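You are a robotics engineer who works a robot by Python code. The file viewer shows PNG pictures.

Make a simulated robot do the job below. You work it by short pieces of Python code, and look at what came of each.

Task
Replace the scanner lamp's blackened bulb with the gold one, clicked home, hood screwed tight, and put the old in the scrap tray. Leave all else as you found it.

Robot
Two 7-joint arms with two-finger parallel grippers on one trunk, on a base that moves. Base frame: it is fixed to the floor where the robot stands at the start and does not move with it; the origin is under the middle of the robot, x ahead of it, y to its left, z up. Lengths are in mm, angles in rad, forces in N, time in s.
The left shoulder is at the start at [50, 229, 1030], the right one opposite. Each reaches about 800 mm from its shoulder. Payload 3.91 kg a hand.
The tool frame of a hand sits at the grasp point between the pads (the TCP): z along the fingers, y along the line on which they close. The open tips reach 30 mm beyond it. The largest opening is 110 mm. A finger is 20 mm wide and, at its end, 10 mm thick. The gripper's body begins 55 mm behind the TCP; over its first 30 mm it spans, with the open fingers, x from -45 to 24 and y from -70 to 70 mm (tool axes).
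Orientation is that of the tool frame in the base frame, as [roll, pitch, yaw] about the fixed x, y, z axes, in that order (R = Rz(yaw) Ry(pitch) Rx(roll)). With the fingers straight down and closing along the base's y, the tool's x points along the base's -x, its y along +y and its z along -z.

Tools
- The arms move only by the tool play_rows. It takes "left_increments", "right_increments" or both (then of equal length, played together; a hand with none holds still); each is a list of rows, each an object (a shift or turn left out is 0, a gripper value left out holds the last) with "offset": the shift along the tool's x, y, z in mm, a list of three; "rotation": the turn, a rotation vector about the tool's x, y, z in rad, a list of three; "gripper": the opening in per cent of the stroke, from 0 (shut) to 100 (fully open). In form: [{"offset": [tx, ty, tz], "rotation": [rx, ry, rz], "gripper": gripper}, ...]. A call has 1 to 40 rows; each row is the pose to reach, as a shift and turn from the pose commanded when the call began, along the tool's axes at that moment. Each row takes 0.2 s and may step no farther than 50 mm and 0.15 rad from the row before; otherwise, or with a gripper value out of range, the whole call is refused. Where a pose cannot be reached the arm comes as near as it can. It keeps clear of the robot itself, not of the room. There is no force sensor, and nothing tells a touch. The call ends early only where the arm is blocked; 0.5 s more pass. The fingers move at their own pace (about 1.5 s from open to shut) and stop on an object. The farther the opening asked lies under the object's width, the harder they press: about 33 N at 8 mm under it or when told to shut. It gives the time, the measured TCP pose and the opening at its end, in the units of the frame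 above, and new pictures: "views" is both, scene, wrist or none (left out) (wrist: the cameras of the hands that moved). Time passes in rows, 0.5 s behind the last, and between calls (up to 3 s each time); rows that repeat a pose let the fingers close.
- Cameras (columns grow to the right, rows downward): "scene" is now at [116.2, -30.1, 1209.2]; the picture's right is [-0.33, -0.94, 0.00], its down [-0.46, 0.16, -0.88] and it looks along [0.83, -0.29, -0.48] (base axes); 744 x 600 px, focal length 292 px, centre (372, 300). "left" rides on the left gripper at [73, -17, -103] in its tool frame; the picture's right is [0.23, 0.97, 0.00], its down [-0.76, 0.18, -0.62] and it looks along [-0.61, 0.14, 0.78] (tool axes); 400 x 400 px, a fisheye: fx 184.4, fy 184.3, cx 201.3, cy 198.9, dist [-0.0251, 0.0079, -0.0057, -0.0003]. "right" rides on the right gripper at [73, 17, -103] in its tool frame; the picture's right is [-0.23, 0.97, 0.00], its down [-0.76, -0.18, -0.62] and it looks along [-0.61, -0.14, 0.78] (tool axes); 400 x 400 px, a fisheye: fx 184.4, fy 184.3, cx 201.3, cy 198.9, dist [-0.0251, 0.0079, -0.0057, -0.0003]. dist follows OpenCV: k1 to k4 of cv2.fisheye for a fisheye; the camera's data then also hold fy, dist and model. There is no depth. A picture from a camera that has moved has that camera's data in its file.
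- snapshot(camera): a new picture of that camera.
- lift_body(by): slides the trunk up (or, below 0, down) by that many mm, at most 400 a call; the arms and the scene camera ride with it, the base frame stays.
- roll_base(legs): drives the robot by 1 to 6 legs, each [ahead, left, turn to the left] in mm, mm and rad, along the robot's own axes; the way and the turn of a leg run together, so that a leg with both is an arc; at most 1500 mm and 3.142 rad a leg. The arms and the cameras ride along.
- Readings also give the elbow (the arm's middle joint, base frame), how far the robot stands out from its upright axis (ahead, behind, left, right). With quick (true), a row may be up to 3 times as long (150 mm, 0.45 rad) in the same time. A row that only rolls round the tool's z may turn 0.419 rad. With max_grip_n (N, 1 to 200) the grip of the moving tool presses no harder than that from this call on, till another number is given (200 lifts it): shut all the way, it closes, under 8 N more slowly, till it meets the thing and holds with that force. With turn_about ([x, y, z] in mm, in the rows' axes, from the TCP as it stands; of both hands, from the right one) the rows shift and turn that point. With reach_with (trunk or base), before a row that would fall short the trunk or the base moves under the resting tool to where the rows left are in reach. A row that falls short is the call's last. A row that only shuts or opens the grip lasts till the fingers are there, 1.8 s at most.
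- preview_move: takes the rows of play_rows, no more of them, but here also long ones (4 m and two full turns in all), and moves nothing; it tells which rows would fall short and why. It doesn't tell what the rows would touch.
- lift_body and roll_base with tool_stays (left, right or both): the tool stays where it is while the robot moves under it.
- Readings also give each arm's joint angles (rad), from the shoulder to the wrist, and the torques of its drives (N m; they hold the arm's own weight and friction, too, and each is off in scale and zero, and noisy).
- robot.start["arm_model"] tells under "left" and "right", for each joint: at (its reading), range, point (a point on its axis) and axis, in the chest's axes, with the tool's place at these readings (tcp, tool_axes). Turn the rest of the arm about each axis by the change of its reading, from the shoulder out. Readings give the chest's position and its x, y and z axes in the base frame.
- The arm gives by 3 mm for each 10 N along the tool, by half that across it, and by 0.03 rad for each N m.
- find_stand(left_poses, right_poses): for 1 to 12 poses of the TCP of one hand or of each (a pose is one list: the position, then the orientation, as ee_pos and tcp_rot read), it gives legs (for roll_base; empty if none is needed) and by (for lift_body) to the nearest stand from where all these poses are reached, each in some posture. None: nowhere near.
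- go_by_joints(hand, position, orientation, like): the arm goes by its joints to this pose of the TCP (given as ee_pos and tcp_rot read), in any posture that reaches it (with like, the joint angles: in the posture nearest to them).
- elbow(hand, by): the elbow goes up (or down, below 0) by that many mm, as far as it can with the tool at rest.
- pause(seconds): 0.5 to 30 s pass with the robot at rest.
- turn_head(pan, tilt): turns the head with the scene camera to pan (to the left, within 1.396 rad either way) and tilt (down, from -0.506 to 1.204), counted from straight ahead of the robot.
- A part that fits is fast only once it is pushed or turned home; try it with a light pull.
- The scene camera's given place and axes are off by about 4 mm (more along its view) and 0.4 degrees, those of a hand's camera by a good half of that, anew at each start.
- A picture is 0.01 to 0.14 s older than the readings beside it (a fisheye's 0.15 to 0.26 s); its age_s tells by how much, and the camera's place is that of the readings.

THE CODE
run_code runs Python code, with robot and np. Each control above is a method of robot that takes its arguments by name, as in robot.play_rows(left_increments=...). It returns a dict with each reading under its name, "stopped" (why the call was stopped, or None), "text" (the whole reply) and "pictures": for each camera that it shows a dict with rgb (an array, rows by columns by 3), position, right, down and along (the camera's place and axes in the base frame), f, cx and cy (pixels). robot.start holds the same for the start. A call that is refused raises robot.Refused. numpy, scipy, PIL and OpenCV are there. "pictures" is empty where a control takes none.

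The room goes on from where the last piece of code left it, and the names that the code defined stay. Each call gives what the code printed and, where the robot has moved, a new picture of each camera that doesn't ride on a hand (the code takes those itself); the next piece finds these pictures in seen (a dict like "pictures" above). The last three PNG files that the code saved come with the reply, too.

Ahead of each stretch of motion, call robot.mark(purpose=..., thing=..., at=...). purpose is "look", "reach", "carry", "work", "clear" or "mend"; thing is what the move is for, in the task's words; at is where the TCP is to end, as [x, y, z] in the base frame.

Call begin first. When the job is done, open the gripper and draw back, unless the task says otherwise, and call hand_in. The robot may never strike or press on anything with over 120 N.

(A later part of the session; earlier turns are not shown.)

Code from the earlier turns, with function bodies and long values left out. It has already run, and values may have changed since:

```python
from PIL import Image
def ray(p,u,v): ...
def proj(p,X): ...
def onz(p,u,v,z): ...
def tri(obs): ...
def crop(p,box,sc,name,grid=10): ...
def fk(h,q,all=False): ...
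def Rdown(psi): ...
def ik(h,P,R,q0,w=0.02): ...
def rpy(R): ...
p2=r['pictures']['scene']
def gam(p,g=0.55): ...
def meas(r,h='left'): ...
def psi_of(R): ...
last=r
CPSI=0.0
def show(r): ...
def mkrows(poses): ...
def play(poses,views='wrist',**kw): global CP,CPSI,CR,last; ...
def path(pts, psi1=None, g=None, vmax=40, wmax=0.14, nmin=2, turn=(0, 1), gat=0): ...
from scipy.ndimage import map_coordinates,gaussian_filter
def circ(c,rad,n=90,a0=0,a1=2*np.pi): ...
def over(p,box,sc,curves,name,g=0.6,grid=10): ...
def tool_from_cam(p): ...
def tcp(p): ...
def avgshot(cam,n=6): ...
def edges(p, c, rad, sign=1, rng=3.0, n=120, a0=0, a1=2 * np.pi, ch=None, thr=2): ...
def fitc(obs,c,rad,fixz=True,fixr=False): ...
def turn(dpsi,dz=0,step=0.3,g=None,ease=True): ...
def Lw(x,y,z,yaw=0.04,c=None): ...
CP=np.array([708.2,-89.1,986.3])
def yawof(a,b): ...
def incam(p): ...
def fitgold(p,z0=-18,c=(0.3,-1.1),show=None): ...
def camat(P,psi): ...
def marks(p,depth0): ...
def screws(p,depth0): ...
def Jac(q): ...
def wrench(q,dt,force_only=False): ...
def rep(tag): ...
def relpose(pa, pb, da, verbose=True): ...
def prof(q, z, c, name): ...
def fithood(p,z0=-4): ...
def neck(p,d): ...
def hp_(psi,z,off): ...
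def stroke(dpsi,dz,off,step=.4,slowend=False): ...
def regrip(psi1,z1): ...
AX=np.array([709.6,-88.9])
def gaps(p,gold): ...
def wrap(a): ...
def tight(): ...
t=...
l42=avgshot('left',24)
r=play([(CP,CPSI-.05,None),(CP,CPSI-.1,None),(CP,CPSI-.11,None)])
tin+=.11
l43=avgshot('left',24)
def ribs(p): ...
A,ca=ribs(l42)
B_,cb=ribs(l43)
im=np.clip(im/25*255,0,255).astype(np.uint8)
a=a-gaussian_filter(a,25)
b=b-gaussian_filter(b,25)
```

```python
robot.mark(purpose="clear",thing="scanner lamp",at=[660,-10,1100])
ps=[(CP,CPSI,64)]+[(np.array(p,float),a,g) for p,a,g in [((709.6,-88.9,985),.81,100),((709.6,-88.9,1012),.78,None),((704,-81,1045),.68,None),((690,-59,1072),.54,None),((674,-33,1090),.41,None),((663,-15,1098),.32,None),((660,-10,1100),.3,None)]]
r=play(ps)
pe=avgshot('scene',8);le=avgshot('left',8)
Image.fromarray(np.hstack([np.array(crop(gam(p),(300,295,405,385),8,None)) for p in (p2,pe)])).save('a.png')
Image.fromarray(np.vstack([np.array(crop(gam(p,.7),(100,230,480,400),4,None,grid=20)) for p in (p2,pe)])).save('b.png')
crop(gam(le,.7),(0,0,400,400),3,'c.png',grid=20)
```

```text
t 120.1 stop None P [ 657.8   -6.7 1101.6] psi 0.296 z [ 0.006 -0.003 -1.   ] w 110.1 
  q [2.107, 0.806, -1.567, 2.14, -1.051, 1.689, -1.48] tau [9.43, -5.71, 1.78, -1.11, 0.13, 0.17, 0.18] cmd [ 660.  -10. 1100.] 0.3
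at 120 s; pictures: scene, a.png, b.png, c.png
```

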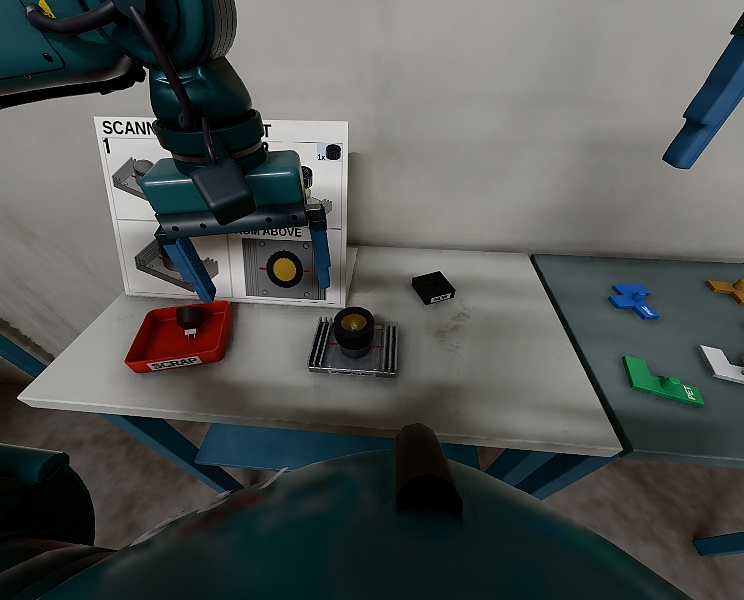

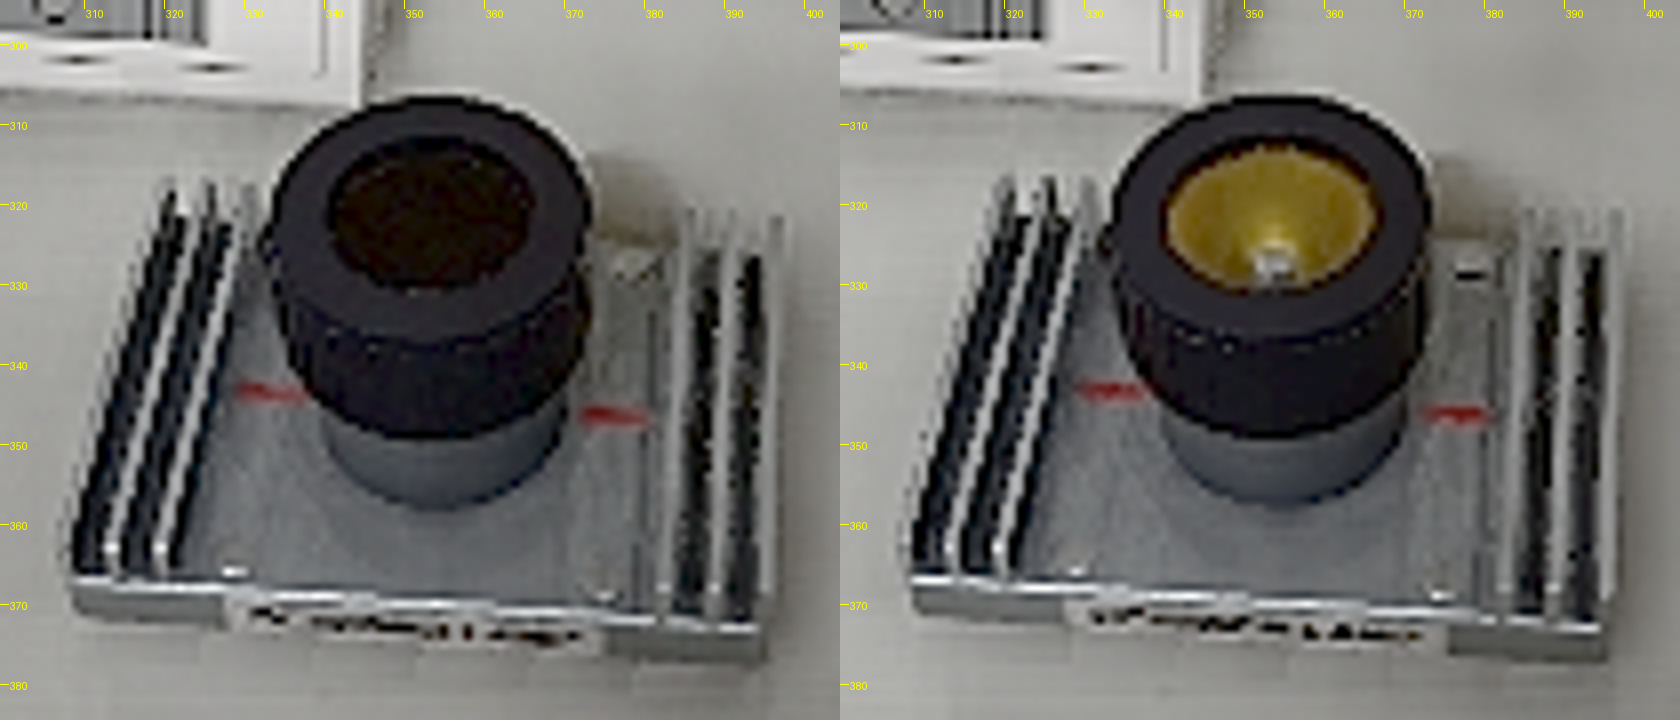

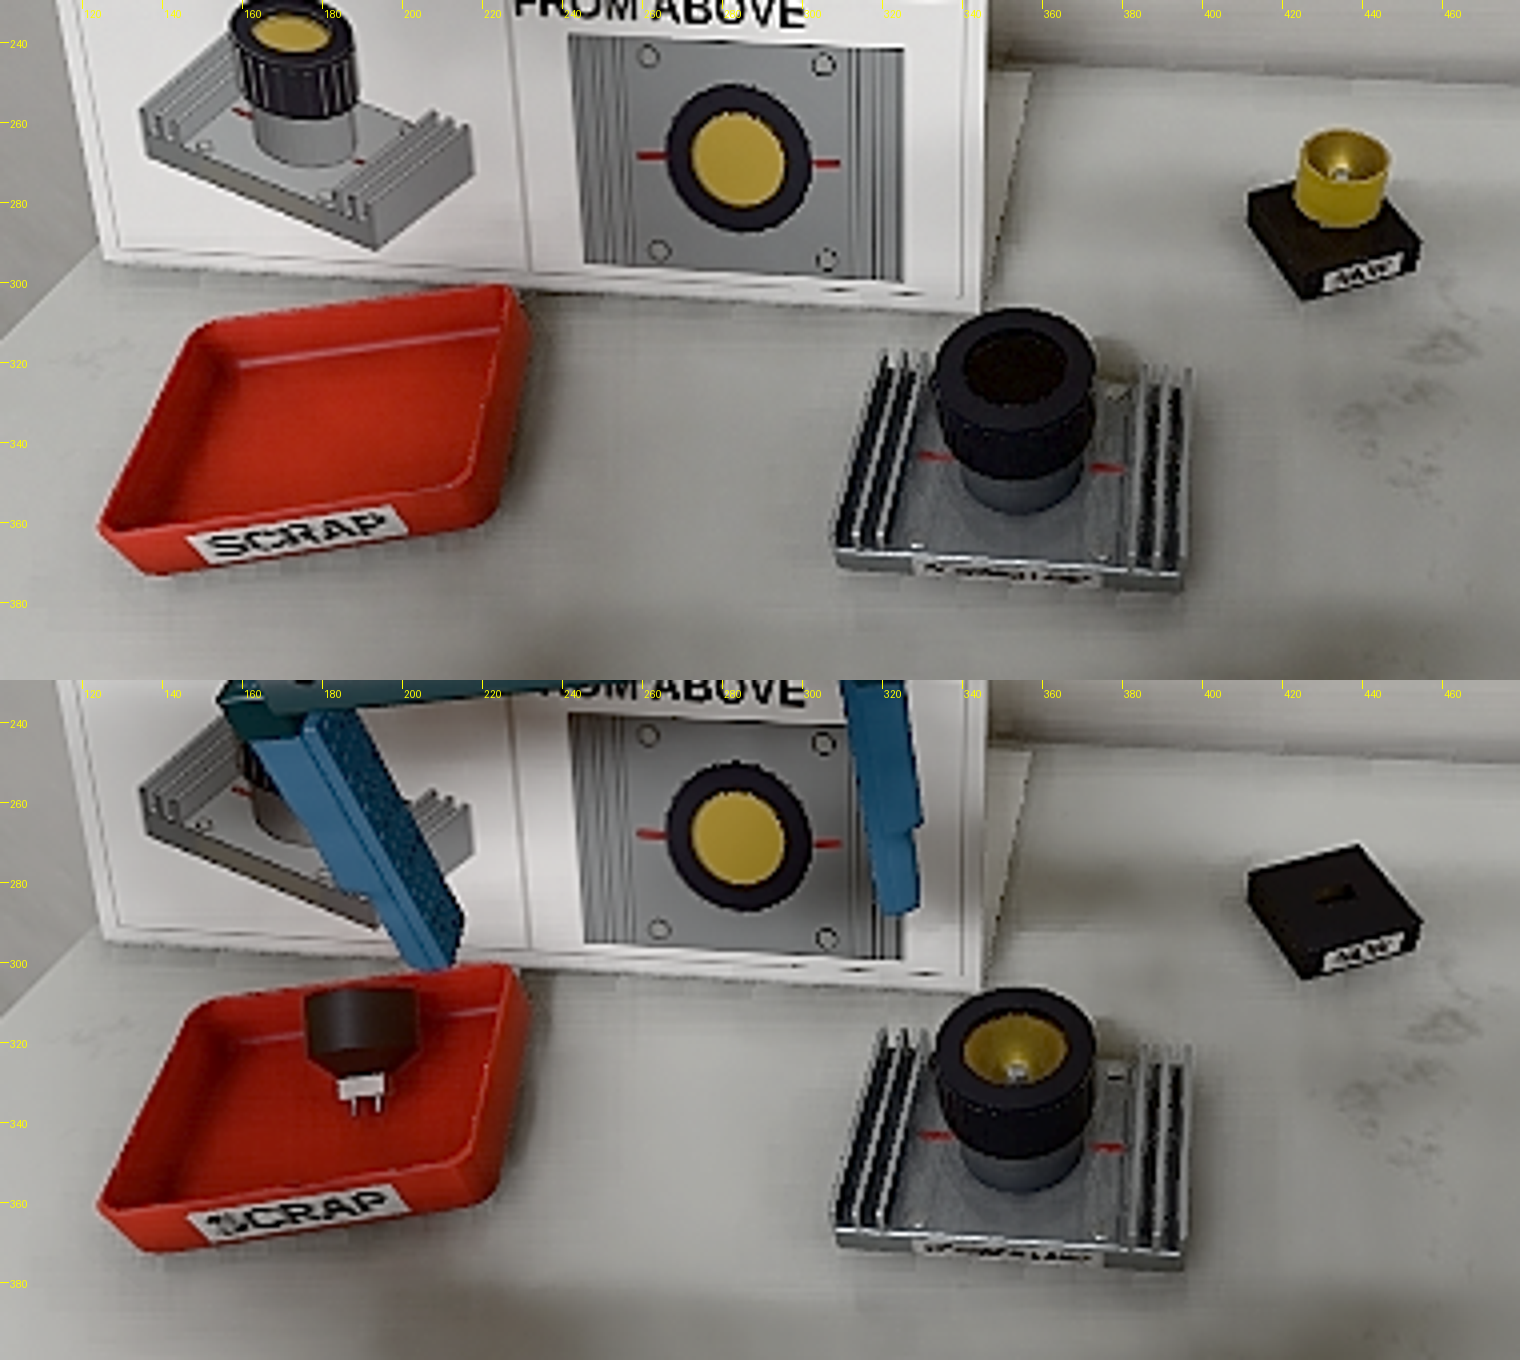

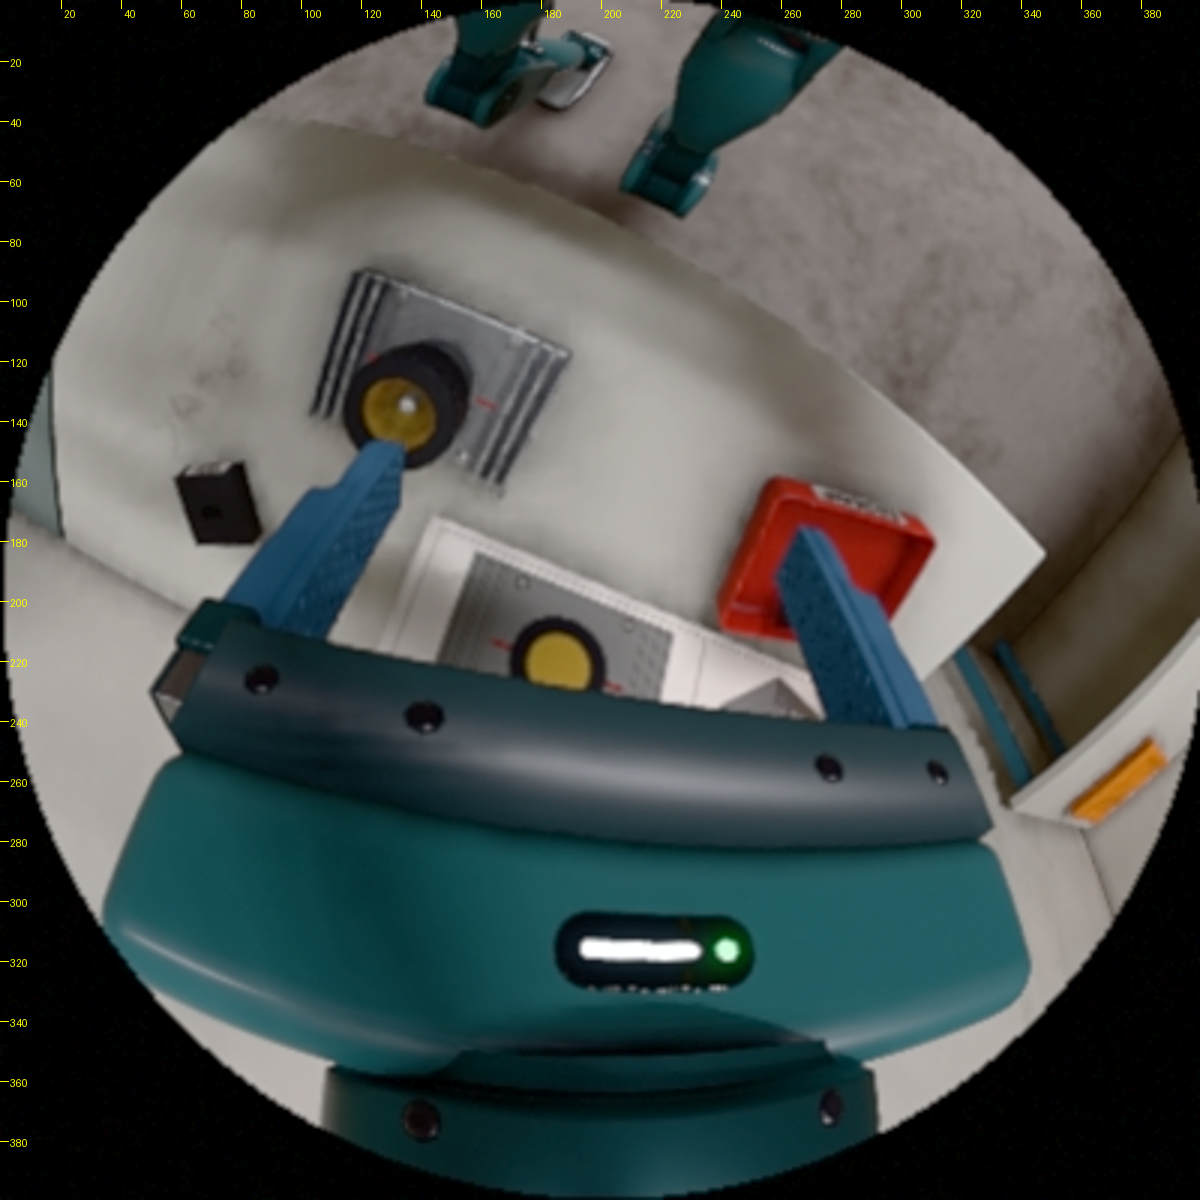

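Request:
hand_in()

```text
Handed in.
```

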